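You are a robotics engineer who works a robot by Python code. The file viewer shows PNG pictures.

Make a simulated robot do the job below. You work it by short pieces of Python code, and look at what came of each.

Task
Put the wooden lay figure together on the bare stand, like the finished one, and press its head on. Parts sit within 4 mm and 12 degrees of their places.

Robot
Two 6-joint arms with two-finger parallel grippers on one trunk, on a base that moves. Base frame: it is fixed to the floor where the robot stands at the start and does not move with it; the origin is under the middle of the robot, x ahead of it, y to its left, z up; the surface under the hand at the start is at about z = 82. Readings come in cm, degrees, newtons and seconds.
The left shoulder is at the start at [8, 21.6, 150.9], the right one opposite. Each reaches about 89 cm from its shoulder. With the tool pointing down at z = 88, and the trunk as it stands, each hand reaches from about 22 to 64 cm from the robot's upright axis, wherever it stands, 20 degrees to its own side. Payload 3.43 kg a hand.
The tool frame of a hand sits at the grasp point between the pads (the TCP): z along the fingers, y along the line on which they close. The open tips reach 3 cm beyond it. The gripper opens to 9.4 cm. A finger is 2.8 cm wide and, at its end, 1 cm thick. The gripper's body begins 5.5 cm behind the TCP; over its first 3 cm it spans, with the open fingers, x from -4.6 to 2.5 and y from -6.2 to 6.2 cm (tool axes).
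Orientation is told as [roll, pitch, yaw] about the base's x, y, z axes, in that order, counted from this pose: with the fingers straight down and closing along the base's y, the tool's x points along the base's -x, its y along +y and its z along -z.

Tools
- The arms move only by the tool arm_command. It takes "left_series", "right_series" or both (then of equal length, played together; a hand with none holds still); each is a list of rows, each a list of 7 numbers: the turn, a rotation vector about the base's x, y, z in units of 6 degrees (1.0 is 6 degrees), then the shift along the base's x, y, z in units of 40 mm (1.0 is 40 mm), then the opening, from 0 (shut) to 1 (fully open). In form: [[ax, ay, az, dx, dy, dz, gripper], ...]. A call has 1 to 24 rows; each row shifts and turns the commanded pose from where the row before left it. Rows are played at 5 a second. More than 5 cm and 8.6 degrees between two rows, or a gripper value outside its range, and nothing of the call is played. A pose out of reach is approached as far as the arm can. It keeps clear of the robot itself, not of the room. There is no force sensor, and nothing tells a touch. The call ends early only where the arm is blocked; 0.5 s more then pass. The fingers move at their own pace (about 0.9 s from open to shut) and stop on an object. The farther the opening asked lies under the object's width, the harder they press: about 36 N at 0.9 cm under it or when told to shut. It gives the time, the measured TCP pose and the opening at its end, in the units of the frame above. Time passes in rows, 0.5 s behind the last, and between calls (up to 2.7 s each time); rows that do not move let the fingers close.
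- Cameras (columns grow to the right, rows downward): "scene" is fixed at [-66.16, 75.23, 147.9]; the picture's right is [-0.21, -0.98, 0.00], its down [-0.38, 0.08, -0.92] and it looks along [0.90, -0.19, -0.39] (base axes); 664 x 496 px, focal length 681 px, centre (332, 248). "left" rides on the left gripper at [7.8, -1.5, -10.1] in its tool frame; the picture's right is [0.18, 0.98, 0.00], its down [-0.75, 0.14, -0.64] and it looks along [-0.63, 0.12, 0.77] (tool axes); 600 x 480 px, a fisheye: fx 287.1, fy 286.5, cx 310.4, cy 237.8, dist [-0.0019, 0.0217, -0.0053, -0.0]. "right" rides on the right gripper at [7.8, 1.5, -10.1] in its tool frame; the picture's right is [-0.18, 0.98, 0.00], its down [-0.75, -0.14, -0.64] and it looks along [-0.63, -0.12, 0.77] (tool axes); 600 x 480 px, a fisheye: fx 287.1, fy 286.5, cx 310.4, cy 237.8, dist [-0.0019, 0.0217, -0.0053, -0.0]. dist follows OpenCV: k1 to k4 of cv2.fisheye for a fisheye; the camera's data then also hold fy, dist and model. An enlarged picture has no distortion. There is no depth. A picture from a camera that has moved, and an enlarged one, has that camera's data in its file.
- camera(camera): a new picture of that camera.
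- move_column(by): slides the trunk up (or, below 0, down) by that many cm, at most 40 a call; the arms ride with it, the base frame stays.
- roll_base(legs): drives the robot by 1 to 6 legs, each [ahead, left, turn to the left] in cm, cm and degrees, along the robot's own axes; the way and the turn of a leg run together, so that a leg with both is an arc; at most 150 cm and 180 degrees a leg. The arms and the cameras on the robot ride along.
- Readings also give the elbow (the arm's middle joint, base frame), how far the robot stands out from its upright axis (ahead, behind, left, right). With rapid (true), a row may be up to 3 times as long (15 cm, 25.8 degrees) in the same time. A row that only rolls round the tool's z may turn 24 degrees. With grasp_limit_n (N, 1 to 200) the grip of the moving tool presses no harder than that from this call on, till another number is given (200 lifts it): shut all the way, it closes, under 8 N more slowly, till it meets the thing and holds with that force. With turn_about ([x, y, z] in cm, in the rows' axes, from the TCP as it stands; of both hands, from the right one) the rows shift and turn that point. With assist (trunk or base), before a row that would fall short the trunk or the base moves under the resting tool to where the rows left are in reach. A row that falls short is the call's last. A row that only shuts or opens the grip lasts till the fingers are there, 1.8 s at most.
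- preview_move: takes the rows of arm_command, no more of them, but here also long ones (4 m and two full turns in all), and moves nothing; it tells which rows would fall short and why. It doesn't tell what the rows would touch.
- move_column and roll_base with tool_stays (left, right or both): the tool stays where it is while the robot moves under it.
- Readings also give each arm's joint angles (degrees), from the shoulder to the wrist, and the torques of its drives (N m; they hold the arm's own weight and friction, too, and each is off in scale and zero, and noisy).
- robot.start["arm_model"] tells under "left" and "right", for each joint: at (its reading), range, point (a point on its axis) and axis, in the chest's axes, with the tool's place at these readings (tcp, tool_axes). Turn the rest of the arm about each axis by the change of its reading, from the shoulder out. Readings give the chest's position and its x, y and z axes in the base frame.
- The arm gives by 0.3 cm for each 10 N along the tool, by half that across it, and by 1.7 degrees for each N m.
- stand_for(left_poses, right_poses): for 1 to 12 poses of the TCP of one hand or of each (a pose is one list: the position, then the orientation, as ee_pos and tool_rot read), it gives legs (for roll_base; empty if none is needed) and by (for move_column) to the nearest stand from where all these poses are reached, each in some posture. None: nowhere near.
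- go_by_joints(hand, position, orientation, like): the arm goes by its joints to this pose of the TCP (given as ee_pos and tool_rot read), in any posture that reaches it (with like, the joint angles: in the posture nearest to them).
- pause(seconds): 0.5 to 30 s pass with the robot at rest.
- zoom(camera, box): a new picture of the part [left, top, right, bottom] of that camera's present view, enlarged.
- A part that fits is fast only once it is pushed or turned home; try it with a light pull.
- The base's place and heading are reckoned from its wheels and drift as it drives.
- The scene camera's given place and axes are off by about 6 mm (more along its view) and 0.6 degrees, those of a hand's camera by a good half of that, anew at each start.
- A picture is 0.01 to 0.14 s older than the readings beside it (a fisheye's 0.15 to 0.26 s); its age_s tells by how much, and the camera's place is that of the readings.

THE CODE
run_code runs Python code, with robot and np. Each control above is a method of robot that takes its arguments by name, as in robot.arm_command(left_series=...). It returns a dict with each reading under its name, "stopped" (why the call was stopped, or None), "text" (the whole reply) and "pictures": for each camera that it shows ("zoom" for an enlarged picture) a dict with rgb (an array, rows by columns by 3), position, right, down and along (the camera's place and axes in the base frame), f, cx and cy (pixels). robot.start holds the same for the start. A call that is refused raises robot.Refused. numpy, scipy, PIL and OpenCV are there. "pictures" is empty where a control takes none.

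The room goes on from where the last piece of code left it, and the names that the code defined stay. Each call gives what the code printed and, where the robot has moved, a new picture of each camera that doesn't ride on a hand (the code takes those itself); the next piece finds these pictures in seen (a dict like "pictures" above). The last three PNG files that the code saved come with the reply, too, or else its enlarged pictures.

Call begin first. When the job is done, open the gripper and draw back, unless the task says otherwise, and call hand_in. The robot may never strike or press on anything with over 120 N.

Request:
begin()

```text
The code runs in /workdir/runs/start0.
clock: 0.0
left_ee_pos: [43.69, 30.25, 104.51]
left_tool_rot: [0.0, 0.0, 0.1]
left_gripper_width: 9.39
left_joint angles: [13.7, 4.3, 0.0, 110.7, 0.0, -115.0, -13.6]
left_joint torques: [0.21, 9.96, 0.0, 6.65, 0.04, -0.09, 0.02]
left_elbow: [14.19, 23.09, 114.88]
right_ee_pos: [45.77, -4.18, 104.54]
right_tool_rot: [0.0, -0.1, 0.0]
right_gripper_width: 9.43
right_joint angles: [-24.7, 11.7, 0.0, 101.3, -0.1, -112.8, 24.5]
right_joint torques: [-0.7, 8.41, 1.21, 6.78, 0.07, 0.0, 0.07]
right_elbow: [18.1, -16.94, 116.25]
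trunk travel left (down, up): [-84.0, 0.0]
robot x, y, heading: [-0.22, -0.2, -0.0]
stands out: [51.0, 33.2, 36.4, 30.8]
chest position: [0.02, 0.03, 150.83]
chest axes: [[1.0, 0.0, -0.0002], [0.0, 1.0, -0.0001], [0.0002, 0.0001, 1.0]]
at 0 s; pictures: scene
```

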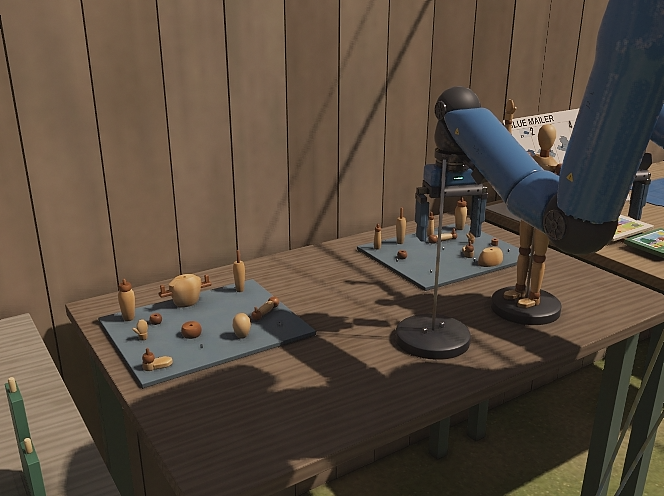

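```python
import numpy as np, cv2, json
from PIL import Image
print(robot.start.keys())
print(json.dumps(robot.start['arm_model'],default=str))
def save(p,name):
    Image.fromarray(np.asarray(p['rgb']).astype(np.uint8)).save(name)
r=robot.zoom(camera='scene',box=[90,240,330,400]); save(r['pictures']['zoom'],'a.png')
print({k:v for k,v in r['pictures']['zoom'].items() if k!='rgb'}, r['pictures']['zoom']['rgb'].shape)
r=robot.zoom(camera='scene',box=[350,170,530,300]); save(r['pictures']['zoom'],'b.png')
r=robot.zoom(camera='scene',box=[370,80,650,370]); save(r['pictures']['zoom'],'c.png')
```

```text
dict_keys(['stopped', 'text', 'clock', 'left_ee_pos', 'left_tool_rot', 'left_gripper_width', 'left_joint angles', 'left_joint torques', 'left_elbow', 'right_ee_pos', 'right_tool_rot', 'right_gripper_width', 'right_joint angles', 'right_joint torques', 'right_elbow', 'trunk travel left (down, up)', 'robot x, y, heading', 'stands out', 'chest position', 'chest axes', 'pictures', 'arm_model'])
{"left": {"at": [13.67, 4.28, 0.0, 110.74, 0.03, -114.97, -13.63], "range": [[-107.0, 107.0], [-66.0, 124.0], [0.0, 0.0], [2.0, 147.0], [-164.0, 164.0], [-115.0, 115.0], [-172.0, 172.0]], "point": [[7.97, 21.55, 10.21], [7.97, 21.56, 0.02], [8.76, 21.75, -10.82], [14.19, 23.07, -35.84], [24.66, 25.62, -34.9], [43.67, 30.24, -25.76], [43.68, 30.24, -32.76]], "axis": [[-0.0002, -0.0001, 1.0], [0.2364, -0.9717, 0.0], [0.0, 0.0, 0.0], [0.2364, -0.9717, 0.0], [-0.8804, -0.2142, -0.4231], [0.2361, -0.9717, 0.0005], [-0.0011, 0.0002, 1.0]], "slides": [false, false, false, false, false, false, false], "tcp": [43.7, 30.24, -46.26], "tool_axes": [[-1.0, -0.0005, -0.0011], [-0.0005, 1.0, -0.0002], [0.0011, -0.0002, -1.0]]}, "right": {"at": [-24.72, 11.65, 0.0, 101.28, -0.09, -112.84, 24.55], "range":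 [[-107.0, 107.0], [-66.0, 124.0], [0.0, 0.0], [2.0, 147.0], [-164.0, 164.0], [-115.0, 115.0], [-172.0, 172.0]], "point": [[7.97, -21.57, 10.21], [7.97, -21.57, 0.02], [9.97, -20.65, -10.63], [17.92, -16.99, -34.73], [27.73, -12.47, -34.17], [45.79, -4.16, -25.75], [45.81, -4.16, -32.75]], "axis": [[0.0002, 0.0001, -1.0], [0.4182, -0.9084, 0.0], [0.0, 0.0, 0.0], [0.4182, -0.9084, 0.0], [0.8365, 0.3851, 0.3899], [0.4176, -0.9086, 0.0015], [0.0023, -0.0006, -1.0]], "slides": [false, false, false, false, false, false, false], "tcp": [45.84, -4.17, -46.25], "tool_axes": [[-1.0, -0.0024, -0.0023], [-0.0024, 1.0, -0.0006], [0.0023, -0.0006, -1.0]]}}
{'position': array([-66.16,  75.23, 147.9 ]), 'right': array([-0.2053, -0.9787,  0.    ]), 'down': array([-0.3783,  0.0794, -0.9223]), 'along': array([ 0.9026, -0.1893, -0.3866]), 'f': 1885.1, 'cx': 669.5, 'cy': 48.8, 'age_s': 0.067} (496, 664, 3)
at 0 s; pictures: a.png, b.png, c.png
```

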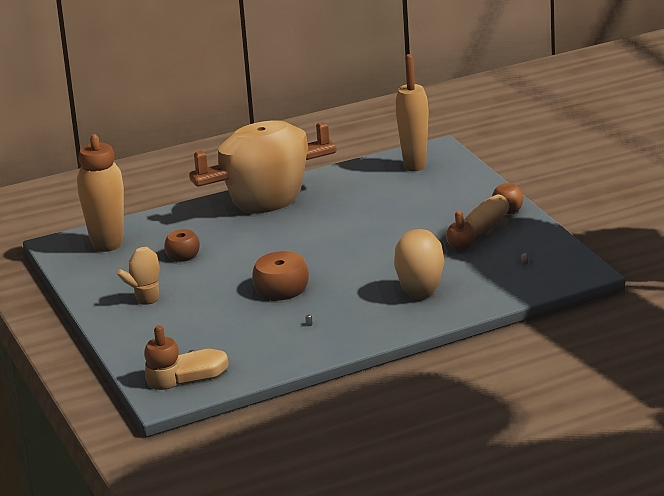

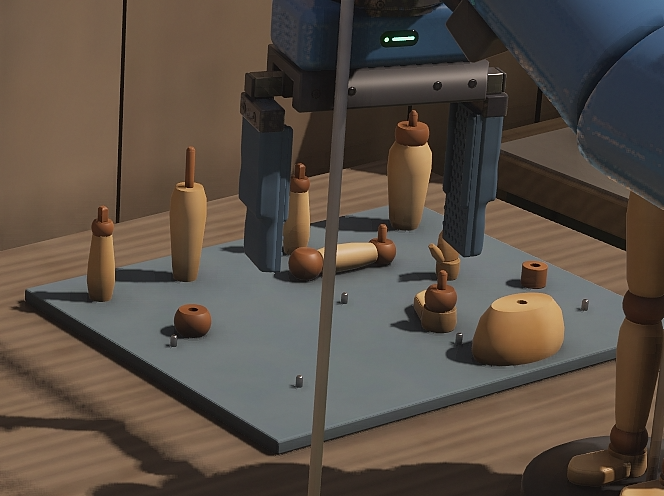

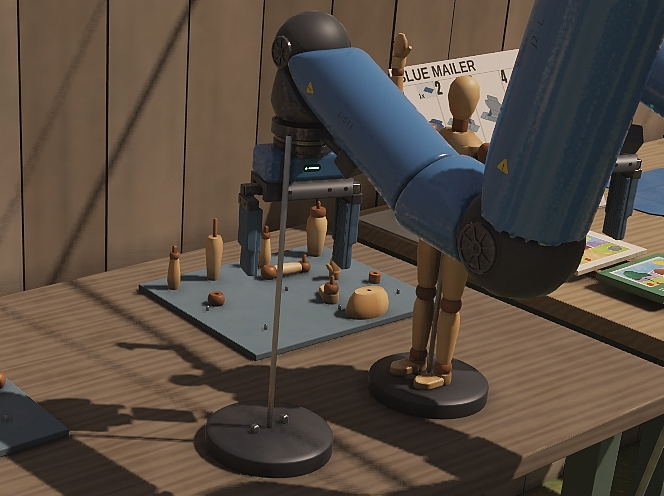

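```python
r=robot.camera(camera='left'); save(r['pictures']['left'],'a.png');print({k:v for k,v in r['pictures']['left'].items() if k!='rgb'})
r=robot.camera(camera='right'); save(r['pictures']['right'],'b.png');print({k:v for k,v in r['pictures']['right'].items() if k!='rgb'})
print(r['text']); print(r.keys())
```

```text
{'position': array([ 35.97,  28.75, 114.59]), 'right': array([-0.1857,  0.9826, -0.0013]), 'down': array([0.7524, 0.1431, 0.6429]), 'along': array([ 0.6319,  0.1185, -0.766 ]), 'f': 287.1, 'cx': 310.4, 'cy': 237.8, 'fy': 286.5, 'dist': array([-0.0019,  0.0217, -0.0053, -0.    ]), 'model': 'fisheye', 'age_s': 0.173}
{'position': array([ 38.1 ,  -2.66, 114.66]), 'right': array([ 1.813e-01,  9.834e-01, -9.000e-04]), 'down': array([ 0.7515, -0.1379,  0.6452]), 'along': array([ 0.6344, -0.1177, -0.764 ]), 'f': 287.1, 'cx': 310.4, 'cy': 237.8, 'fy': 286.5, 'dist': array([-0.0019,  0.0217, -0.0053, -0.    ]), 'model': 'fisheye', 'age_s': 0.214}
taken
dict_keys(['stopped', 'text', 'taken', 'pictures'])
at 0 s; pictures: a.png, b.png
```

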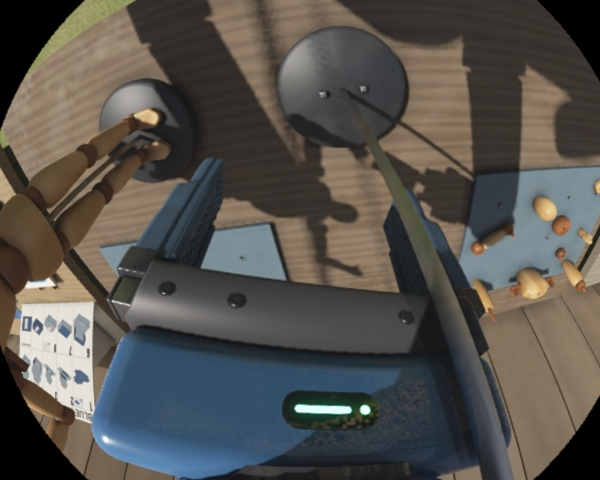

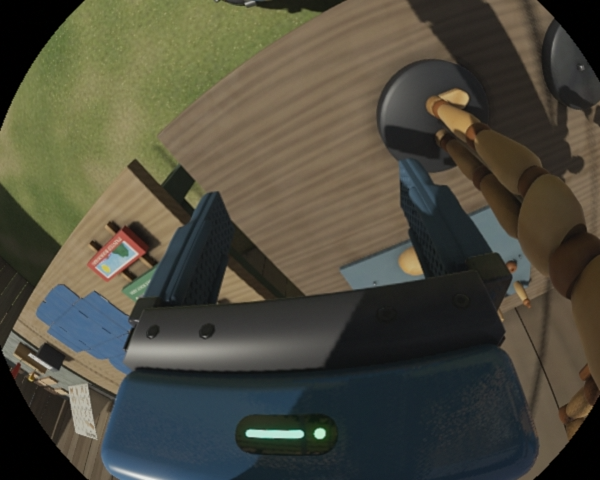

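```python
from scipy.spatial.transform import Rotation as Rot
def ray(p,u,v):
    if p.get('model')=='fisheye':
        x=(u-p['cx'])/p['f']; y=(v-p['cy'])/p['fy']
        td=np.hypot(x,y); k=p['dist']; t=td
        for i in range(20):
            t=td/(1+k[0]*t**2+k[1]*t**4+k[2]*t**6+k[3]*t**8)
        s=np.sin(t)/max(td,1e-9); d=np.array([x*s,y*s,np.cos(t)])
    else:
        d=np.array([(u-p['cx'])/p['f'],(v-p['cy'])/p['f'],1.0])
    w=d[0]*np.array(p['right'])+d[1]*np.array(p['down'])+d[2]*np.array(p['along'])
    return np.array(p['position'],float), w/np.linalg.norm(w)
def proj(p,X):
    d=np.array(X,float)-np.array(p['position'])
    x,y,z=d@np.array(p['right']),d@np.array(p['down']),d@np.array(p['along'])
    if p.get('model')=='fisheye':
        r=np.hypot(x,y); t=np.arctan2(r,z); k=p['dist']
        td=t*(1+k[0]*t**2+k[1]*t**4+k[2]*t**6+k[3]*t**8)
        return np.array([p['cx']+p['f']*td*x/max(r,1e-9),p['cy']+p['fy']*td*y/max(r,1e-9)])
    return np.array([p['cx']+p['f']*x/z,p['cy']+p['f']*y/z])
def onz(p,u,v,z):
    o,d=ray(p,u,v); return o+d*(z-o[2])/d[2]
def tri(obs):
    A=np.zeros((3,3));b=np.zeros(3);rs=[ray(*o) for o in obs]
    for o,d in rs:
        M=np.eye(3)-np.outer(d,d);A+=M;b+=M@o
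    X=np.linalg.solve(A,b)
    return X,[round(float(np.linalg.norm(np.cross(X-o,d))),3) for o,d in rs]
np.set_printoptions(precision=2,suppress=True)
S0=robot.start['pictures']['scene']
L0=robot.camera(camera='left')['pictures']['left']; R0=robot.camera(camera='right')['pictures']['right']
print('rod base',tri([(S0,434,329),(L0,346,92)]))
print('pins',tri([(S0,425,330),(L0,364,89)]),tri([(S0,442,325),(L0,323,94)]))
o,d=ray(S0,443,160);
for x in (35,36,37,38,39,40): print(o+d*(x-o[0])/d[0])
for n,(u,v) in dict(fig=(526,300),m1a=(98,319),m1b=(143,388),m1c=(316,332),m1d=(253,281),m2a=(357,247),m2b=(425,287),m2d=(468,223)).items(): print(n,onz(S0,u,v,82.5))
```

```text
rod base (array([40.9 , 33.24, 83.78]), [0.254, 0.254])
pins (array([40.17, 35.12, 84.12]), [0.067, 0.067]) (array([41.73, 31.11, 83.86]), [0.033, 0.033])
[ 35.    35.67 118.42]
[ 36.    35.28 118.13]
[ 37.    34.89 117.84]
[ 38.    34.5  117.55]
[ 39.    34.11 117.26]
[ 40.    33.72 116.97]
fig [50.52  9.13 82.5 ]
m1a [60.34 96.24 82.5 ]
m1b [33.95 86.41 82.5 ]
m1c [46.36 54.77 82.5 ]
m1d [71.55 64.31 82.5 ]
m2a [85.88 36.98 82.5 ]
m2b [60.79 27.85 82.5 ]
m2d [96.15  3.38 82.5 ]
at 0 s; pictures: none, as the robot has not moved
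```

```python
RD=np.diag([-1.,1,-1])
ST=dict(robot.start)
def upd(r):
    for k,v in r.items():
        if k!='pictures': ST[k]=v
    return r
def rpy2R(rpy): return Rot.from_euler('xyz',rpy,degrees=True).as_matrix()@RD
def R2rpy(R): return Rot.from_matrix(R@RD.T).as_euler('xyz',degrees=True)
def pos(h): return np.array(ST[h+'_ee_pos'],float)
def ori(h): return rpy2R(ST[h+'_tool_rot'])
GR={'left':1.0,'right':1.0}
def mkrows(p0,R0_,p1,R1,g,step=4.0,astep=7.0,nmin=1):
    rv=Rot.from_matrix(R1@R0_.T).as_rotvec(degrees=True); d=np.array(p1,float)-p0
    n=max(nmin,int(np.ceil(np.linalg.norm(d)/step)),int(np.ceil(np.linalg.norm(rv)/astep)))
    return [list(map(float,list(rv/n/6)+list(d/n/4)+[g])) for i in range(n)]
def show(h):
    print(h,pos(h),np.array(ST[h+'_tool_rot']),'w',ST[h+'_gripper_width'],'j',ST[h+'_joint angles'],'t',ST['clock'])
def play(h,rows,**kw):
    for i in range(0,len(rows),24):
        r=upd(robot.arm_command(**{h+'_series':rows[i:i+24]},**kw))
        if r['stopped']:
            print('STOPPED',r['stopped'], r['text'][:600]); return r
    return r
def go(h,p=None,R=None,g=None,step=4.0,astep=7.0,d=None,quiet=False,**kw):
    if g is not None: GR[h]=g
    if d is not None: p=pos(h)+np.array(d,float)
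    if p is None: p=pos(h)
    if R is None: R=ori(h)
    R=np.array(R,float)
    if R.shape==(3,): R=rpy2R(R)
    r=play(h,mkrows(pos(h),ori(h),p,R,GR[h],step,astep),**kw)
    if not quiet: show(h)
    return r
r=go('left',d=[1.2,-1.5,0],step=1)
print(r['text'], r['pictures'].keys())
r=go('left',d=[0,0,22],step=3)
r=go('right',d=[0,-3,22],step=3)
print(r['text'])
```

```text
left [ 45.04  28.74 104.58] [0.  0.  0.1] w 9.39 j [11.0, 5.6, 0.0, 109.2, 0.0, -114.8, -10.9] t 0.9
clock: 0.9
left_ee_pos: [45.04, 28.74, 104.58]
left_tool_rot: [0.0, 0.0, 0.1]
left_gripper_width: 9.39
left_joint angles: [11.0, 5.6, 0.0, 109.2, 0.0, -114.8, -10.9]
left_joint torques: [0.59, 9.85, -0.07, 6.97, 0.12, -0.06, -0.01]
left_elbow: [15.02, 22.71, 115.16]
right_ee_pos: [45.8, -4.18, 104.51]
right_tool_rot: [0.0, -0.1, 0.0]
right_gripper_width: 9.43
right_joint angles: [-24.7, 11.7, 0.0, 101.2, -0.1, -112.8, 24.5]
right_joint torques: [-0.63, 8.87, 0.98, 6.83, 0.11, -0.01, 0.08]
right_elbow: [18.01, -17.03, 116.1]
left joints allow a turn about the tool's z of: [160.0, -180.0]
trunk travel left (down, up): [-84.0, 0.0]
robot x, y, heading: [-0.22, -0.2, -0.0]
stands out: [51.0, 33.2, 34.9, 30.8]
chest position: [0.03, 0.02, 150.83]
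chest axes: [[1.0, 0.0, -0.0003], [0.0, 1.0, 0.0], [0.0003, 0.0, 1.0]] dict_keys([])
left [ 44.94  28.79 104.86] [0.  0.  0.1] w 9.39 j [11.0, 5.8, 0.0, 109.6, 0.0, -115.3, -10.9] t 1.3
right [ 45.71  -4.33 105.9 ] [ 0.  -0.1  0. ] w 9.43 j [-24.5, 12.1, 0.0, 103.4, -0.1, -115.4, 24.3] t 1.9
clock: 1.9
left_ee_pos: [44.93, 28.79, 104.84]
left_tool_rot: [0.0, 0.0, 0.1]
left_gripper_width: 9.39
left_joint angles: [11.0, 5.8, 0.0, 109.5, 0.0, -115.3, -11.0]
left_joint torques: [0.21, 10.43, -0.08, 6.72, 0.04, -0.09, 0.01]
left_elbow: [14.98, 23.11, 115.4]
right_ee_pos: [45.71, -4.33, 105.9]
right_tool_rot: [0.0, -0.1, 0.0]
right_gripper_width: 9.43
right_joint angles: [-24.5, 12.1, 0.0, 103.4, -0.1, -115.4, 24.3]
right_joint torques: [-0.33, 9.14, 1.07, 6.21, 0.08, -0.05, 0.06]
right_elbow: [18.42, -17.01, 116.13]
right hand out of reach, approached as far as the arm can: row 1 (row 1: joint 5 at its end (1 is at the shoulder); short by 1.2 cm and 0.0 degrees)
right joints allow a turn about the tool's z of: [140.0, -190.0]
trunk travel left (down, up): [-84.0, 0.0]
robot x, y, heading: [-0.22, -0.2, -0.0]
stands out: [50.9, 33.2, 34.9, 30.8]
chest position: [-0.01, 0.04, 150.83]
chest axes: [[1.0, 0.0, 0.0], [0.0, 1.0, -0.0001], [0.0, 0.0001, 1.0]]
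at 2 s; pictures: scene
```

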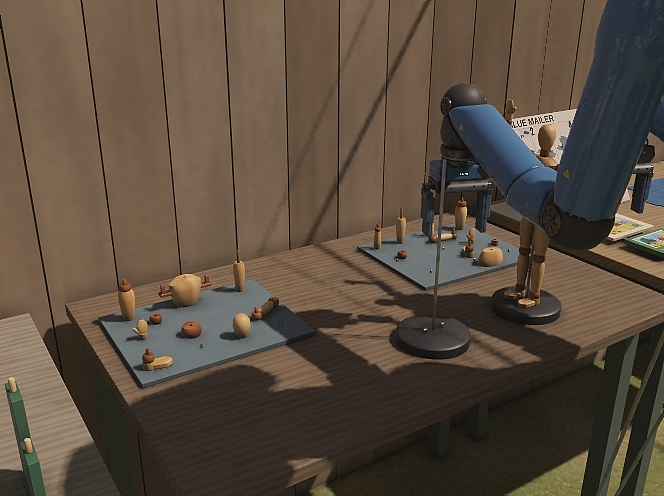

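```python
from scipy.optimize import least_squares
AM=robot.start['arm_model']
def chest():
    return np.array(ST['chest position'],float), np.array(ST['chest axes'],float).T
def fk(h,q,ch=None,full=False):
    m=AM[h]; Rm=np.eye(3); t=np.zeros(3); pts=[]
    for i in range(7):
        a=np.array(m['axis'][i]); P=np.array(m['point'][i])
        pts.append(Rm@P+t)
        if np.linalg.norm(a)<0.5: continue
        Ri=Rot.from_rotvec(a/np.linalg.norm(a)*np.radians(q[i]-m['at'][i])).as_matrix()
        t=t+Rm@(P-Ri@P); Rm=Rm@Ri
    p=Rm@np.array(m['tcp'])+t; R=Rm@np.array(m['tool_axes']).T
    c,C=ch if ch is not None else chest()
    if full: return C@p+c,C@R,[C@x+c for x in pts]
    return C@p+c,C@R
IDX=[0,1,3,4,5,6]
def ik(h,p,R,q0=None,ch=None):
    if q0 is None: q0=ST[h+'_joint angles']
    R=np.array(R,float)
    if R.shape==(3,): R=rpy2R(R)
    rg=np.array(AM[h]['range'])[IDX]
    def full(x):
        q=np.zeros(7);q[IDX]=x;return q
    def f(x):
        pp,RR=fk(h,full(x),ch)
        return np.r_[pp-p,Rot.from_matrix(RR@R.T).as_rotvec()*20]
    x0=np.clip(np.array(q0,float)[IDX],rg[:,0]+.01,rg[:,1]-.01)
    s=least_squares(f,x0,bounds=(rg[:,0],rg[:,1]))
    return full(s.x),float(np.linalg.norm(s.fun))
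for h in ('left','right'):
    p,R,pts=fk(h,ST[h+'_joint angles'],full=True);print(p,R2rpy(R),pts)
for pit in (-20,-30,-45,-60,-90):
    for z in (86,100,115,125,130):
        q,e=ik('left',np.array([41,33,z]),[0,pit,0]);print(pit,z,q,round(e,2))
```

```text
[ 44.92  28.78 104.9 ] [-0.   -0.01  0.  ] [array([  7.96,  21.59, 161.04]), array([  7.96,  21.6 , 150.85]), array([  9.04,  21.81, 140.03]), array([ 15.18,  23.  , 115.17]), array([ 25.75,  25.06, 116.16]), array([ 44.91,  28.78, 125.4 ]), array([ 44.91,  28.78, 118.4 ])]
[ 45.75  -4.35 106.03] [-0.04 -0.14  0.16] [array([  7.96, -21.53, 161.04]), array([  7.96, -21.53, 150.85]), array([ 10.04, -20.58, 140.22]), array([ 18.18, -16.88, 116.19]), array([ 27.97, -12.41, 117.23]), array([ 45.7 ,  -4.33, 126.53]), array([ 45.72,  -4.34, 119.53])]
-20 86 [ 23.67  -9.3    0.    89.17   8.96 -61.73 -26.66] 0.0
-20 100 [ 23.66 -10.9    0.   115.99   7.9  -86.69 -22.84] 0.0
-20 115 [  23.66   -1.26    0.    135.55    8.76 -115.    -18.58] 0.24
-20 125 [  24.16    0.7     0.    146.42   10.52 -115.    -16.32] 5.48
-20 130 [  25.57    4.92    0.    147.     13.81 -115.    -14.96] 8.26
-30 86 [ 26.59 -13.02   0.    89.62  16.84 -50.54 -34.33] 0.0
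-30 100 [ 26.59 -15.91   0.   117.52  13.41 -74.72 -27.04] 0.0
-30 115 [  26.58   -6.97    0.    138.58   13.32 -103.94  -20.17] 0.0
-30 125 [  27.21    1.87    0.    147.     16.13 -115.    -15.64] 2.68
-30 130 [  29.23    6.51    0.    147.     20.86 -115.    -13.79] 5.75
-45 86 [ 31.59 -16.44   0.    86.    39.3  -35.78 -57.1 ] 0.0
-45 100 [ 31.59 -22.06   0.   116.23  26.31 -56.69 -38.7 ] 0.0
-45 115 [ 31.59 -16.53   0.   140.02  21.88 -83.57 -26.09] 0.0
-45 125 [  33.17   -0.47    0.    147.     25.83 -107.16  -17.62] 1.93
-45 130 [  34.79    8.72    0.    147.     31.16 -115.    -12.81] 3.6
-60 86 [ 36.72 -16.57   0.    77.16  79.6  -31.76 -98.29] 0.0
-60 100 [ 36.72 -25.53   0.   110.79  49.57 -42.86 -61.17] 0.0
-60 115 [ 36.72 -24.46   0.   137.3   35.33 -63.54 -38.  ] 0.0
-60 125 [ 39.12 -13.72   0.   147.    36.27 -81.62 -28.07] 1.84
-60 130 [ 42.25  -2.29   0.   147.    42.35 -93.97 -22.52] 4.19
-90 86 [  42.28   -1.93    0.     35.5   132.49  -65.84 -155.94] 0.0
-90 100 [  42.27  -22.93    0.     89.48  113.63  -47.24 -122.81] 0.0
-90 115 [ 42.26 -30.01   0.   121.95  87.84 -42.3  -87.1 ] 0.0
-90 125 [ 42.26 -28.56   0.   139.22  68.76 -46.18 -60.71] 0.0
-90 130 [ 42.26 -25.1    0.   146.78  59.96 -50.98 -47.45] 0.0
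at 2 s; pictures: none, as the robot has not moved
```

```python
def wrist(h): return pos(h)-20.5*ori(h)[:,2]
def gow(h,w,rpy,**kw):
    R=rpy2R(rpy); return go(h,np.array(w)+20.5*R[:,2],R,**kw)
def check(h,p,R,n=6):
    R=np.array(R,float)
    if R.shape==(3,): R=rpy2R(R)
    q=ST[h+'_joint angles'];p0=pos(h);R0_=ori(h);rv=Rot.from_matrix(R@R0_.T).as_rotvec()
    for s in np.linspace(0,1,n+1)[1:]:
        q,e=ik(h,p0+(np.array(p)-p0)*s,Rot.from_rotvec(rv*s).as_matrix()@R0_,q)
        print(q,round(e,2),'elbow',fk(h,q,full=True)[2][3])
R=rpy2R([0,-50,0])
check('left',np.array([46,27,136])+20.5*R[:,2],R)
check('right',np.array([44,-10,136])+20.5*R[:,2],R)
```

```text
[  10.61    7.04    0.    113.16    1.64 -112.01   -9.8 ] 0.0 elbow [ 15.94  23.09 115.34]
[  10.19    8.45    0.    116.02    3.04 -108.03   -8.76] 0.0 elbow [ 16.81  23.18 115.55]
[   9.73    9.94    0.    118.01    4.19 -103.24   -7.83] 0.0 elbow [ 17.73  23.27 115.79]
[  9.23  11.5    0.   119.13   5.09 -97.62  -7.03] 0.0 elbow [ 18.68  23.34 116.08]
[  8.68  13.13   0.   119.39   5.75 -91.18  -6.37] 0.0 elbow [ 19.67  23.38 116.4 ]
[  8.08  14.85   0.   118.75   6.22 -83.93  -5.88] 0.0 elbow [ 20.7   23.4  116.77]
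[ -23.67   12.06    0.    108.2    -3.64 -112.51   22.05] 0.0 elbow [ 18.22 -17.04 116.18]
[ -22.75   12.28    0.    112.22   -6.75 -108.89   19.69] 0.0 elbow [ 18.41 -17.15 116.22]
[ -21.72   12.6     0.    115.4    -9.3  -104.35   17.52] 0.0 elbow [ 18.67 -17.27 116.29]
[-20.55  13.     0.   117.74 -11.26 -98.92  15.62] 0.0 elbow [ 18.98 -17.4  116.37]
[-19.22  13.49   0.   119.24 -12.65 -92.62  14.02] 0.0 elbow [ 19.35 -17.56 116.47]
[-17.74  14.1    0.   119.88 -13.54 -85.49  12.71] 0.0 elbow [ 19.79 -17.75 116.6 ]
at 2 s; pictures: none, as the robot has not moved
```

```python
go('right',d=[-1,-6,-1.5],step=2)
gow('right',[44,-14,136],[0,-50,0],step=3)
gow('left',[46,27,136],[0,-50,0],step=3)
```

```text
right [ 44.95 -10.29 104.6 ] [ 0.1 -0.1  0. ] w 9.43 j [-17.0, 7.1, 0.0, 107.3, 0.0, -114.2, 16.8] t 3.0
right [ 59.5  -14.02 122.79] [ -0.1 -50.1  -0.2] w 9.43 j [-12.0, 12.3, 0.0, 122.3, -9.4, -85.2, 8.7] t 5.1
left [ 61.78  26.91 123.03] [  0.1 -50.4   0.2] w 9.39 j [8.1, 14.8, 0.0, 118.8, 6.2, -83.4, -5.8] t 7.4
at 7 s; pictures: scene
```

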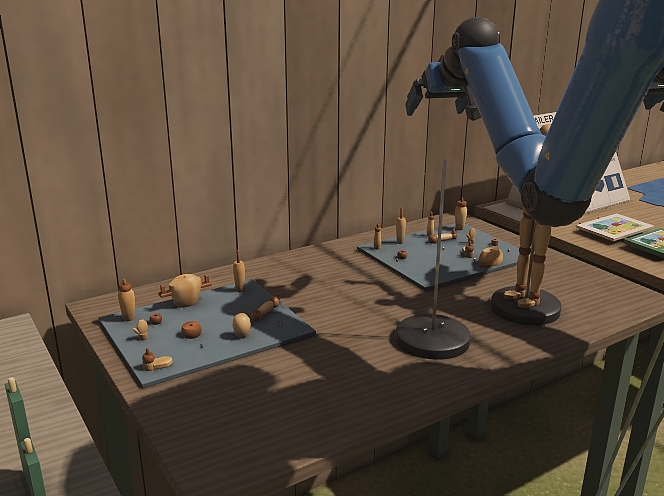

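```python
def cam(h,name=None):
    p=robot.camera(camera=h)['pictures'][h]
    if name: save(p,name)
    return p
def zm(h,box,name=None):
    p=robot.zoom(camera=h,box=[float(b) for b in box])['pictures']['zoom']
    if name: save(p,name)
    return p
L1=cam('left','a.png');R1=cam('right','b.png')
```

```text
at 7 s; pictures: a.png, b.png
```

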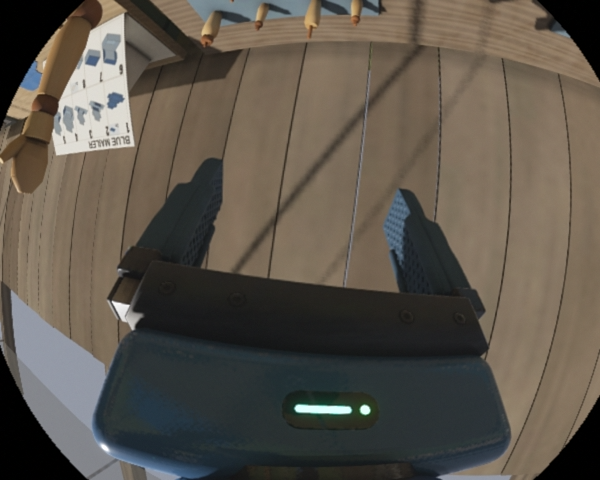

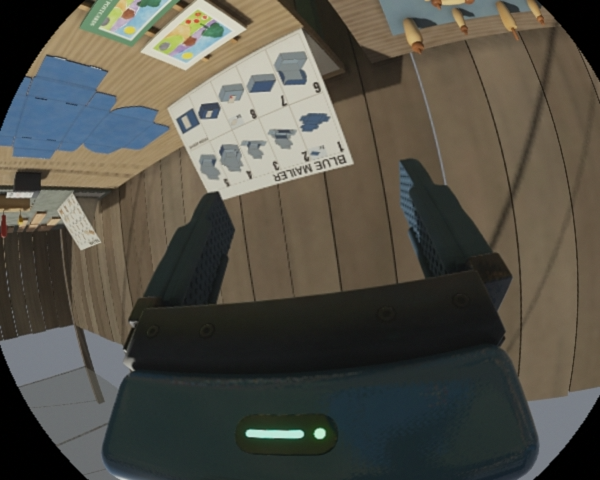

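```python
print(tri([(S0,511,100),(L1,28,191)]), L1['position'])
print(tri([(S0,510,123),(L1,46,104)]))
```

```text
(array([ 60.45,  12.25, 122.78]), [0.218, 0.218]) [ 49.21  25.52 123.32]
(array([ 60.92,  11.6 , 117.97]), [0.159, 0.159])
at 7 s; pictures: none, as the robot has not moved
```

```python
r=upd(robot.roll_base(legs=[[-30,0,0]]));print(r['stopped']);show('left');show('right');print(ST['robot x, y, heading'],ST['chest position'])
Z1=zm('scene',[470,85,590,205],'a.png');Z2=zm('scene',[470,200,590,330],'b.png');L2=cam('left','c.png')
```

```text
None
left [ 32.31  27.03 123.01] [  0.1 -50.4   0.2] w 9.39 j [8.1, 14.8, 0.0, 118.8, 6.2, -83.4, -5.8] t 10.0
right [ 30.04 -14.03 122.91] [  0.  -50.3  -0.2] w 9.43 j [-12.0, 12.3, 0.0, 122.3, -9.4, -85.1, 8.7] t 10.0
[-29.19, 0.01, 0.0] [-29.6, -0.02, 150.82]
at 10 s; pictures: scene, a.png, b.png, c.png
```

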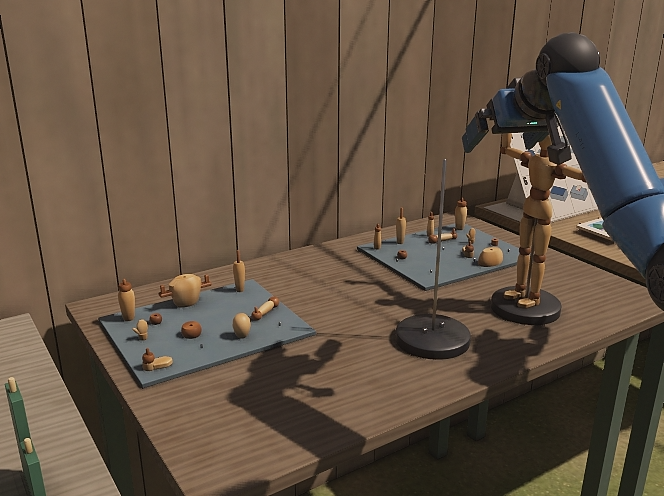

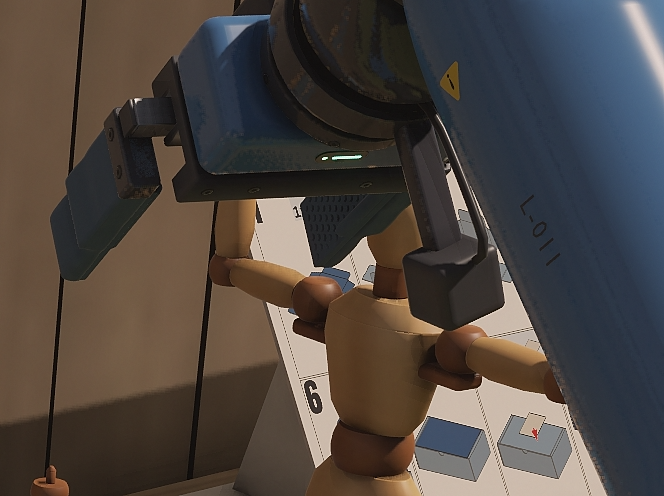

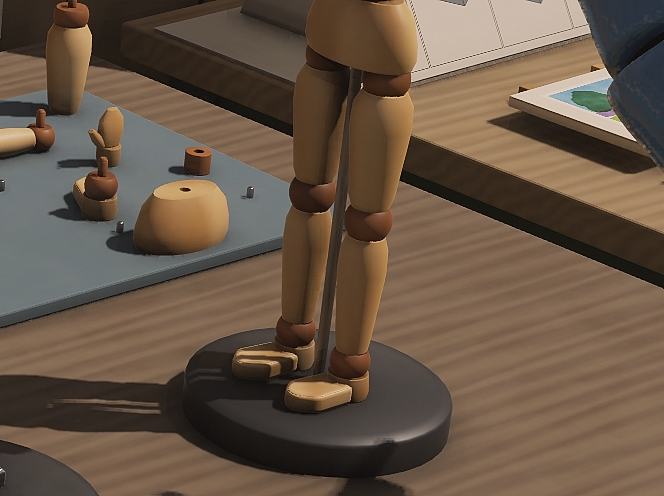

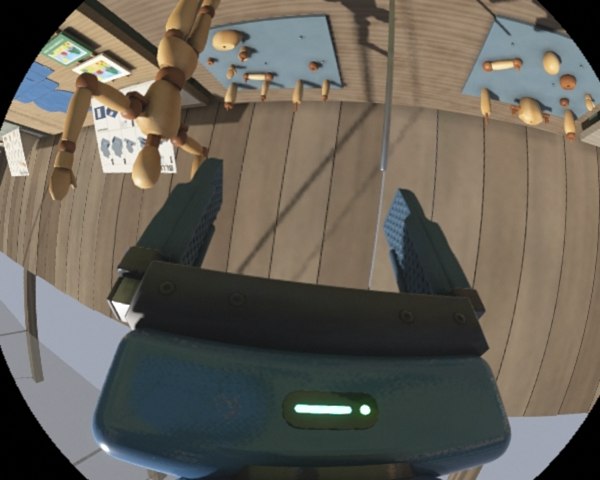

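```python
go('left',[24,30,104],[0,-30,0])
def rot180(p):
    q=dict(p); H,W=p['rgb'].shape[:2]
    q['rgb']=np.ascontiguousarray(p['rgb'][::-1,::-1]);q['right']=-np.array(p['right']);q['down']=-np.array(p['down'])
    q['cx']=W-1-p['cx'];q['cy']=H-1-p['cy'];return q
def look(h,X,half,name=None,flip=None):
    p=S0 if h=='scene' else cam(h)
    c=proj(p,X); dist=np.linalg.norm(np.array(X)-p['position']); H,W=p['rgb'].shape[:2]
    hw=max(p['f']*half/dist,W/12/1.5); hh=hw*H/W
    c[0]=np.clip(c[0],hw,W-hw);c[1]=np.clip(c[1],hh,H-hh)
    z=zm(h,[c[0]-hw,c[1]-hh,c[0]+hw,c[1]+hh])
    if flip is None: flip=z['down'][2]>0
    if flip: z=rot180(z)
    if name: save(z,name)
    return z
Z3=zm('scene',[485,85,605,205],'a.png')
Z4=look('left',[41,33.2,84],8,'b.png')
Z5=look('left',[51,9,102],28,'c.png')
print({k:v for k,v in Z4.items() if k!='rgb'})
```

```text
left [ 24.12  30.05 104.  ] [  0.1 -30.   -0.2] w 9.39 j [13.5, 1.9, 0.0, 107.1, 6.8, -79.8, -13.1] t 11.6
{'position': array([ 12.37,  28.57, 108.73]), 'right': array([ 0.16, -0.98,  0.09]), 'down': array([-0.33, -0.14, -0.93]), 'along': array([ 0.93,  0.12, -0.35]), 'f': 1275.4, 'cx': 390.6, 'cy': -184.29999999999995, 'age_s': 0.194}
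at 12 s; pictures: scene, a.png, b.png, c.png
```

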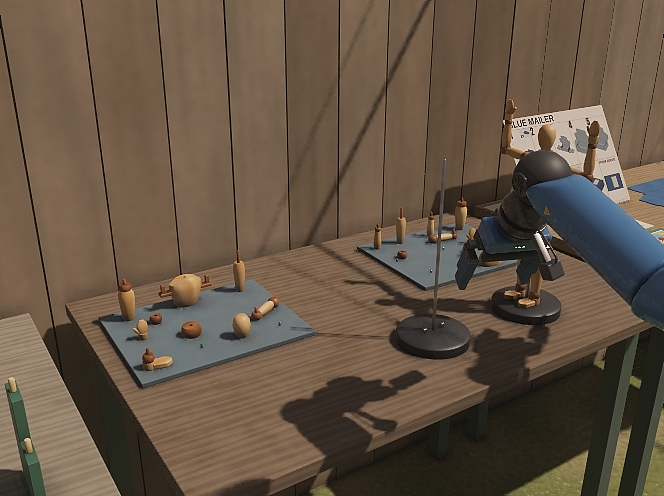

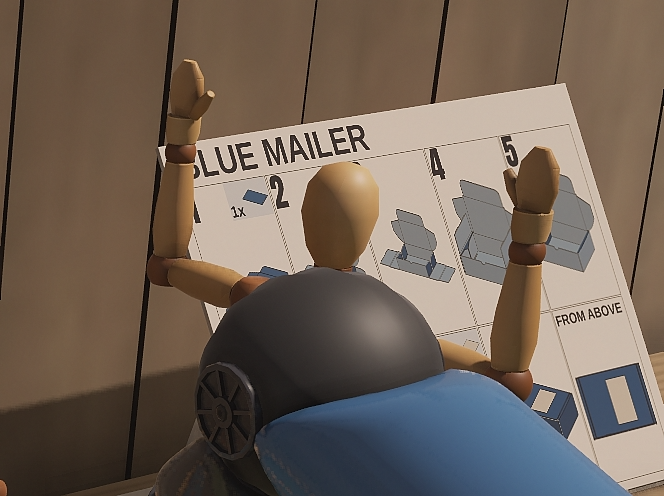

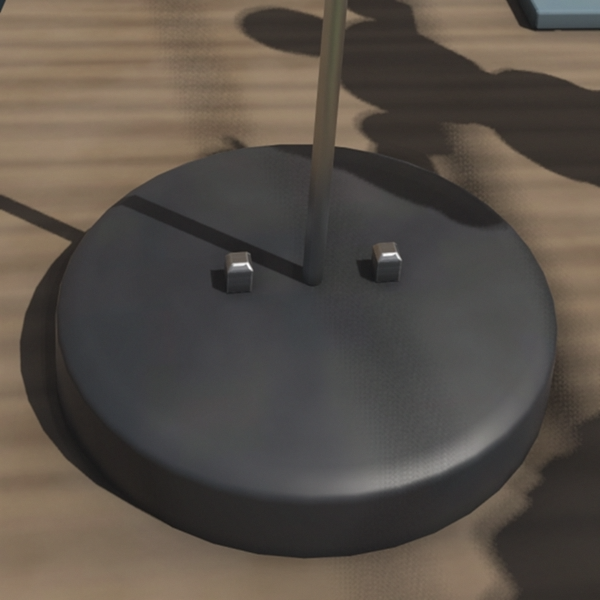

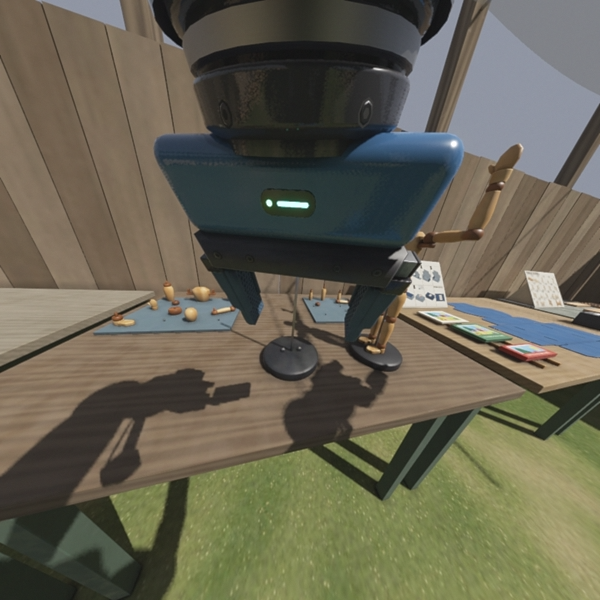

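```python
go('left',[14,14,100],[0,-30,0])
Z3=zm('scene',[490,90,610,180],'a.png')
Z4=zm('scene',[485,160,595,243],'b.png')
Z5=zm('scene',[475,240,585,325],'c.png')
```

```text
left [14.31 13.94 99.68] [  0.2 -30.   -0.1] w 9.39 j [-16.8, -14.4, 0.0, 115.7, -8.9, -72.6, 17.3] t 13.0
at 13 s; pictures: scene, a.png, b.png, c.png
```

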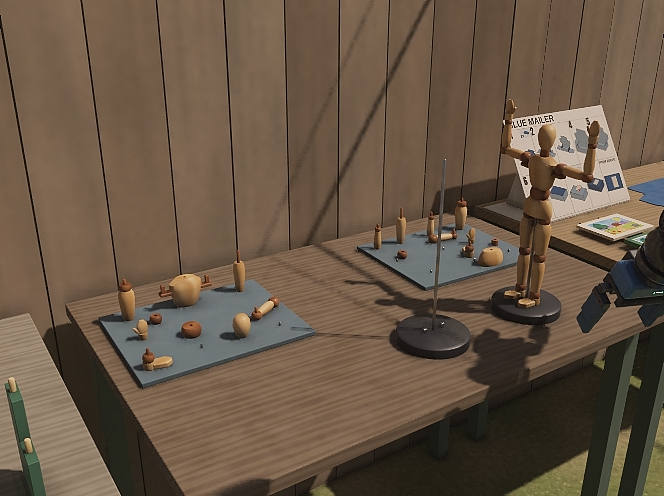

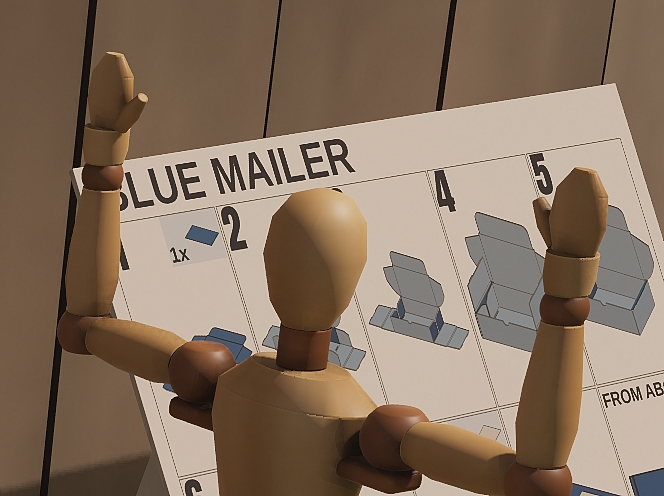

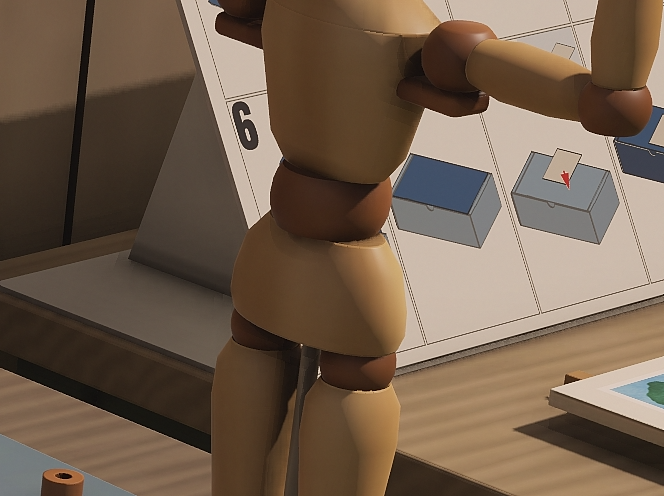

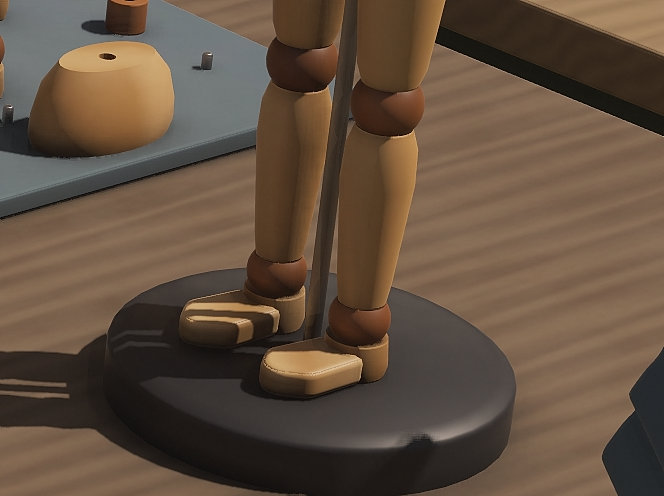

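```python
Za=zm('scene',[110,255,220,338],'a.png')
Zb=zm('scene',[195,245,305,350],'b.png')
Zc=zm('scene',[110,305,220,388],'c.png')
```

```text
at 13 s; pictures: a.png, b.png, c.png
```

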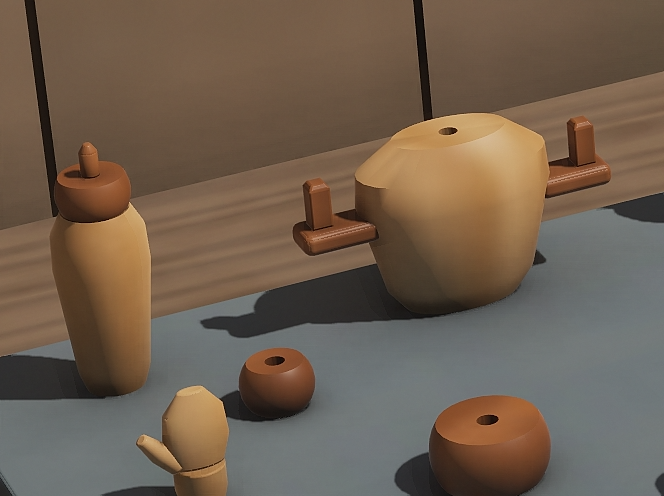

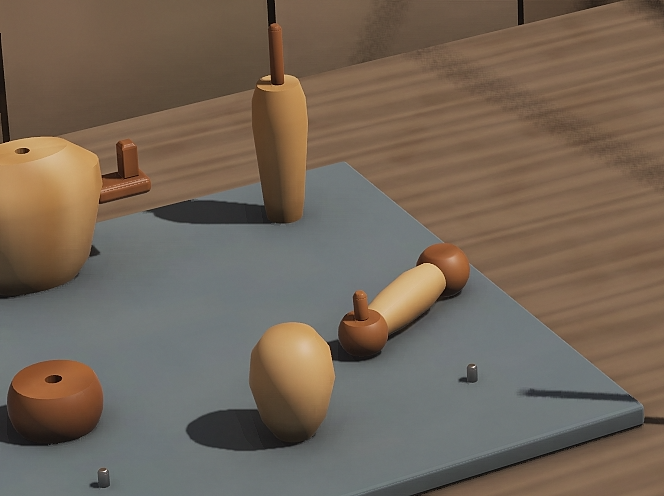

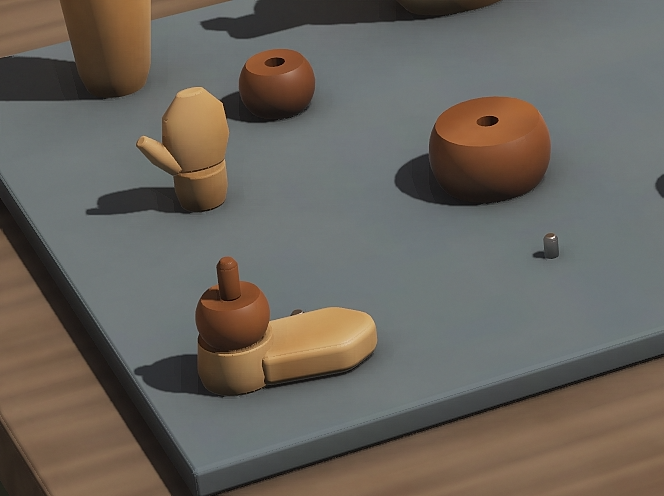

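```python
Zd=zm('scene',[360,195,470,278],'a.png')
Ze=zm('scene',[415,192,525,275],'b.png')
Zf=zm('scene',[380,290,490,372],'c.png')
```

```text
at 13 s; pictures: a.png, b.png, c.png
```

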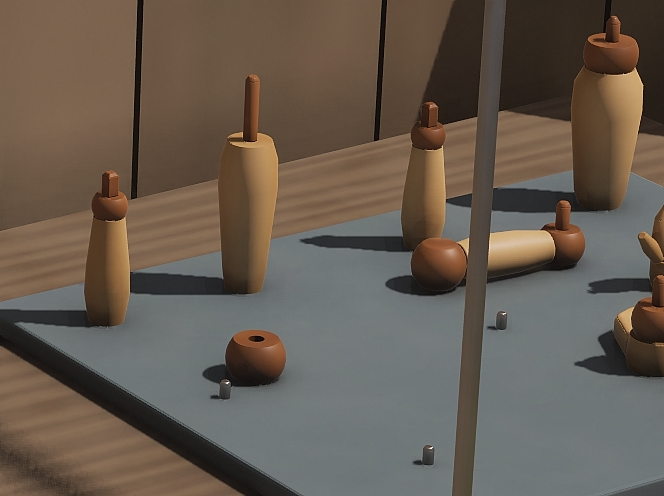

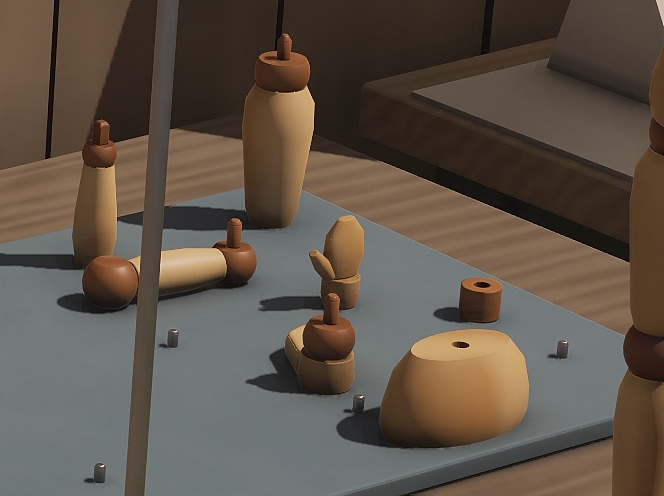

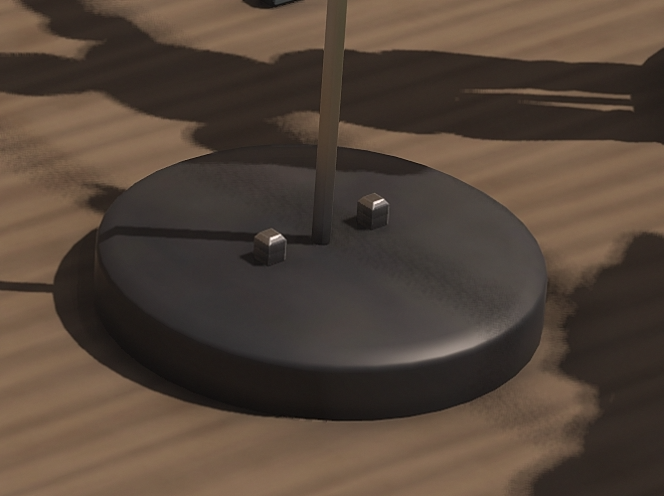

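```python
for n,(u,v) in dict(fl=(187,495),fr=(640,328),bl=(66,305),left=(130,405),backr=(350,235),t2a=(30,315),t2b=(95,440),t3=(470,205),t3b=(660,285)).items(): print(n,onz(S0,u,v,82.0))
print('R0 corner',onz(R0,157,134,82),onz(R0,250,55,82),onz(R0,340,3,82))
print('rod top',tri([(S0,443,160),(L2,384,170)]))
for n,(u,v) in dict(thigh1=(128,319),chest=(186,303),shin1=(240,290),knee1=(156,323),hand1=(143,339),waist=(192,336),head=(243,336),ua1e=(255,320),ua1s=(272,309),foot1=(148,369),fa1=(377,249),shin2=(400,243),fa2=(430,237),thigh2=(460,229),knee2=(402,258),ua2s=(433,242),ua2e=(453,239),hand2=(471,243),foot2=(469,257),neck=(495,245),pelvis=(491,264)).items(): print(n,onz(S0,u,v,82.8))
```

```text
fl [ 7.81 79.59 82.  ]
fr [35.76 -7.65 82.  ]
bl [ 68.99 103.57  82.  ]
left [30.23 88.33 82.  ]
backr [95.35 36.54 82.  ]
t2a [ 65.89 110.06  82.  ]
t2b [22.26 92.91 82.  ]
t3 [111.41  -3.54  82.  ]
t3b [ 52.04 -23.78  82.  ]
R0 corner [ 44.57 -23.82  82.  ] [38.73 -9.4  82.  ] [34.93  0.96 82.  ]
rod top (array([ 41.1 ,  33.31, 116.88]), [0.226, 0.226])
thigh1 [58.54 90.33 82.8 ]
chest [63.19 79.02 82.8 ]
shin1 [66.99 67.56 82.8 ]
knee1 [55.74 84.86 82.8 ]
hand1 [49.93 87.08 82.8 ]
waist [49.17 78.07 82.8 ]
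head [47.19 68.64 82.8 ]
ua1e [52.97 65.77 82.8 ]
ua1s [56.89 61.91 82.8 ]
foot1 [39.21 85.77 82.8 ]
fa1 [82.93 32.64 82.8 ]
shin2 [85.5  25.95 82.8 ]
fa2 [87.82 17.2  82.8 ]
thigh2 [91.61  7.52 82.8 ]
knee2 [76.35 28.26 82.8 ]
ua2s [84.43 17.6  82.8 ]
ua2e [85.3  11.92 82.8 ]
hand2 [81.84  8.47 82.8 ]
foot2 [73.63 12.38 82.8 ]
neck [79.37  3.11 82.8 ]
pelvis [68.71  8.93 82.8 ]
at 13 s; pictures: none, as the robot has not moved
```

```python
PHI=20.5; ORG=np.array([41.0,33.3,0.])
def Rz(a): return Rot.from_euler('z',a,degrees=True).as_matrix()
def T2W(u,v,z=0): return ORG+Rz(PHI)@np.array([u,v,z],float)
def W2T(X): return Rz(-PHI)@(np.array(X,float)-ORG)
def base(): return np.array(ST['robot x, y, heading'],float)
def hdg():
    C=chest()[1]; return np.degrees(np.arctan2(C[1,0],C[0,0]))
def B2W(x,y,z):
    c=chest()[0]; return np.array([c[0],c[1],0])+Rz(hdg())@np.array([x,y,z],float)
def qof(h): return np.array(ST[h+'_joint angles'],float)
# obstacle capsules in table frame: (a,b,r,name)
OBS={'rod':((0,0,84),(0,0,117),0.4),'disc':((-0.7,0,79),(-0.7,0,79.1),5.2),
 'fig':((0,-26,84),(0,-26,119),4.0),'figarms':((-11,-26.5,112),(11,-26.5,112),2.5),
 'figh1':((-11,-26.5,112),(-11,-26.5,122),2.2),'figh2':((11,-26.5,112),(11,-26.5,122),2.2)}
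def segd(P,a,b):
    a=np.array(a,float);b=np.array(b,float);t=np.clip((P-a)@(b-a)/max((b-a)@(b-a),1e-9),0,1)
    return np.linalg.norm(P-(a+t[:,None]*(b-a)),axis=1)
def spheres(h,q,ch=None,w=9.4):
    p,R,pts=fk(h,q,ch,full=True); S=[]
    def cap(a,b,r,n,nm):
        for s in np.linspace(0,1,n): S.append((a+(b-a)*s,r,nm))
    cap(pts[1],pts[3],6.5,8,'upper');cap(pts[3],pts[4],6.0,4,'elbow');cap(pts[4],pts[5],5.0,7,'fore')
    cap(pts[5],p-13*R[:,2],4.5,3,'wrist')
    sy=-1 if h=='left' else 1
    for y in np.linspace(-5.2,5.2,7):
        for x in (-3.6,-1,1.5):
            for z in (-6.5,-9.5): S.append((p+R@np.array([x,y,z]),1.2,'body'))
    cap(p+R@np.array([8.6,1.5*sy,-11.2]),p+R@np.array([4,0.5*sy,-14.5]),2.3,3,'cam')
    for s in (-1,1):
        for z in np.linspace(-5,2.3,6):
            for x in (-0.7,0.7): S.append((p+R@np.array([x,s*(w/2+0.6),z]),0.7,'finger'))
    return S
def clear(h,q,ch=None,w=9.4,skip=()):
    S=spheres(h,q,ch,w);P=np.array([s[0] for s in S]);r=np.array([s[1] for s in S])
    P=(P-ORG)@Rz(PHI); best=(99,'')
    for n,(a,b,rr) in OBS.items():
        if n in skip: continue
        d=segd(P,a,b)-rr-r;i=d.argmin()
        if d[i]<best[0]: best=(round(float(d[i]),1),n+'/'+S[i][2])
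    if 'table' not in skip:
        du=np.maximum(-17-P[:,0],0);dz=np.maximum(P[:,2]-82.8,0);d=np.hypot(du,dz)-r;i=d.argmin()
        if d[i]<best[0]: best=(round(float(d[i]),1),'table/'+S[i][2])
    return best
def qpath(h,q1,n=None):
    q0=qof(h);q1=np.array(q1,float)
    n=n or 60
    return [q0+(q1-q0)*s for s in np.linspace(0,1,n+1)]
def goq(h,q1,minclear=1.5,w=9.4,skip=(),speed=1.0,dry=False):
    Q=qpath(h,q1); c=min(clear(h,q,w=w,skip=skip) for q in Q[::2])
    if c[0]<minclear or dry:
        print('clearance',c)
        if dry: return c
        raise RuntimeError('too close')
    Ps=[fk(h,q) for q in Q]
    for n in range(1,80):
        Ps=[fk(h,q) for q in qpath(h,q1,n)]
        ok=all(np.linalg.norm(b[0]-a[0])<4.4*speed and Rot.from_matrix(b[1]@a[1].T).magnitude()<np.radians(7.8*speed) for a,b in zip(Ps,Ps[1:]))
        if ok: break
    Ps[0]=(pos(h),ori(h)); rows=[]
    for a,b in zip(Ps,Ps[1:]): rows+=mkrows(a[0],a[1],b[0],b[1],GR[h],4.9,8.5)
    r=play(h,rows)
    if np.abs(qof(h)-q1).max()>3: print('JOINTS DIFFER',qof(h),q1, [l for l in r['text'].split('\n') if 'reach' in l])
    return r
def gop(h,p,R,q0=None,**kw):
    q,e=ik(h,np.array(p,float),R,q0)
    if e>0.05: raise RuntimeError('unreachable %s %.2f'%(q,e))
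    return goq(h,q,**kw)
def drive(u,v,th=None,dry=False):
    th=PHI if th is None else th
    c=chest()[0];h0=hdg();X=T2W(u,v);legs=[]
    if abs(th-h0)>0.7: legs.append([0,0,float(th-h0)]);h1=th
    else: h1=h0
    d=Rz(-h1)@(X-np.array([c[0],c[1],0]));legs.append([float(d[0]),float(d[1]),0])
    # clearance along the way
    worst=(99,'')
    for s in np.linspace(0,1,8):
        for ch in ((c,Rz(h0+(h1-h0)*s)),(c+s*np.array([X[0]-c[0],X[1]-c[1],0]),Rz(h1))):
            for h in ('left','right'): worst=min(worst,clear(h,qof(h),ch))
    print('drive',np.round(legs,1).tolist(),worst)
    if dry: return
    if worst[0]<1.5: raise RuntimeError('too close')
    r=upd(robot.roll_base(legs=legs))
    if r['stopped']: print('STOPPED',r['stopped'])
    print('base at',W2T(chest()[0]),hdg())
QPARK={'right':np.array([45,-25,0,130,0,-100,0.]),'left':np.array([45,-25,0,130,0,-100,0.])}
print(fk('right',QPARK['right'],full=True)); 
goq('right',QPARK['right']);show('right');print(ST['stands out'])
drive(-52,15,dry=True)
```

```text
(array([ -6.11, -36.7 , 100.67]), array([[-0.7 ,  0.71,  0.06],
       [ 0.7 ,  0.71, -0.06],
       [-0.09,  0.  , -1.  ]]), [array([-21.33, -21.57, 161.05]), array([-21.32, -21.56, 150.86]), array([-24.57, -18.31, 141.  ]), array([-29.77, -13.1 , 116.44]), array([-22.14, -20.71, 115.5 ]), array([ -7.39, -35.44, 121.1 ]), array([ -6.95, -35.88, 114.12])])
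JOINTS DIFFER [ 32.3 -17.3   0.  128.7  -2.  -96.5   2.4] [  45.  -25.    0.  130.    0. -100.    0.] ["right hand out of reach, approached as far as the arm can: row 12 (row 12: the arm would meet the robot's body; short by 0.8 cm and 1.0 degrees)"]
right [  2.8  -37.65 103.54] [ -1.2 -15.  -35. ] w 9.43 j [32.3, -17.3, 0.0, 128.7, -2.0, -96.5, 2.4] t 15.8
[46.3, 37.0, 30.7, 43.5]
drive [[0.0, 0.0, 20.5], [25.5, 21.6, 0.0]] (4.1, 'figarms/body')
at 16 s; pictures: scene
```

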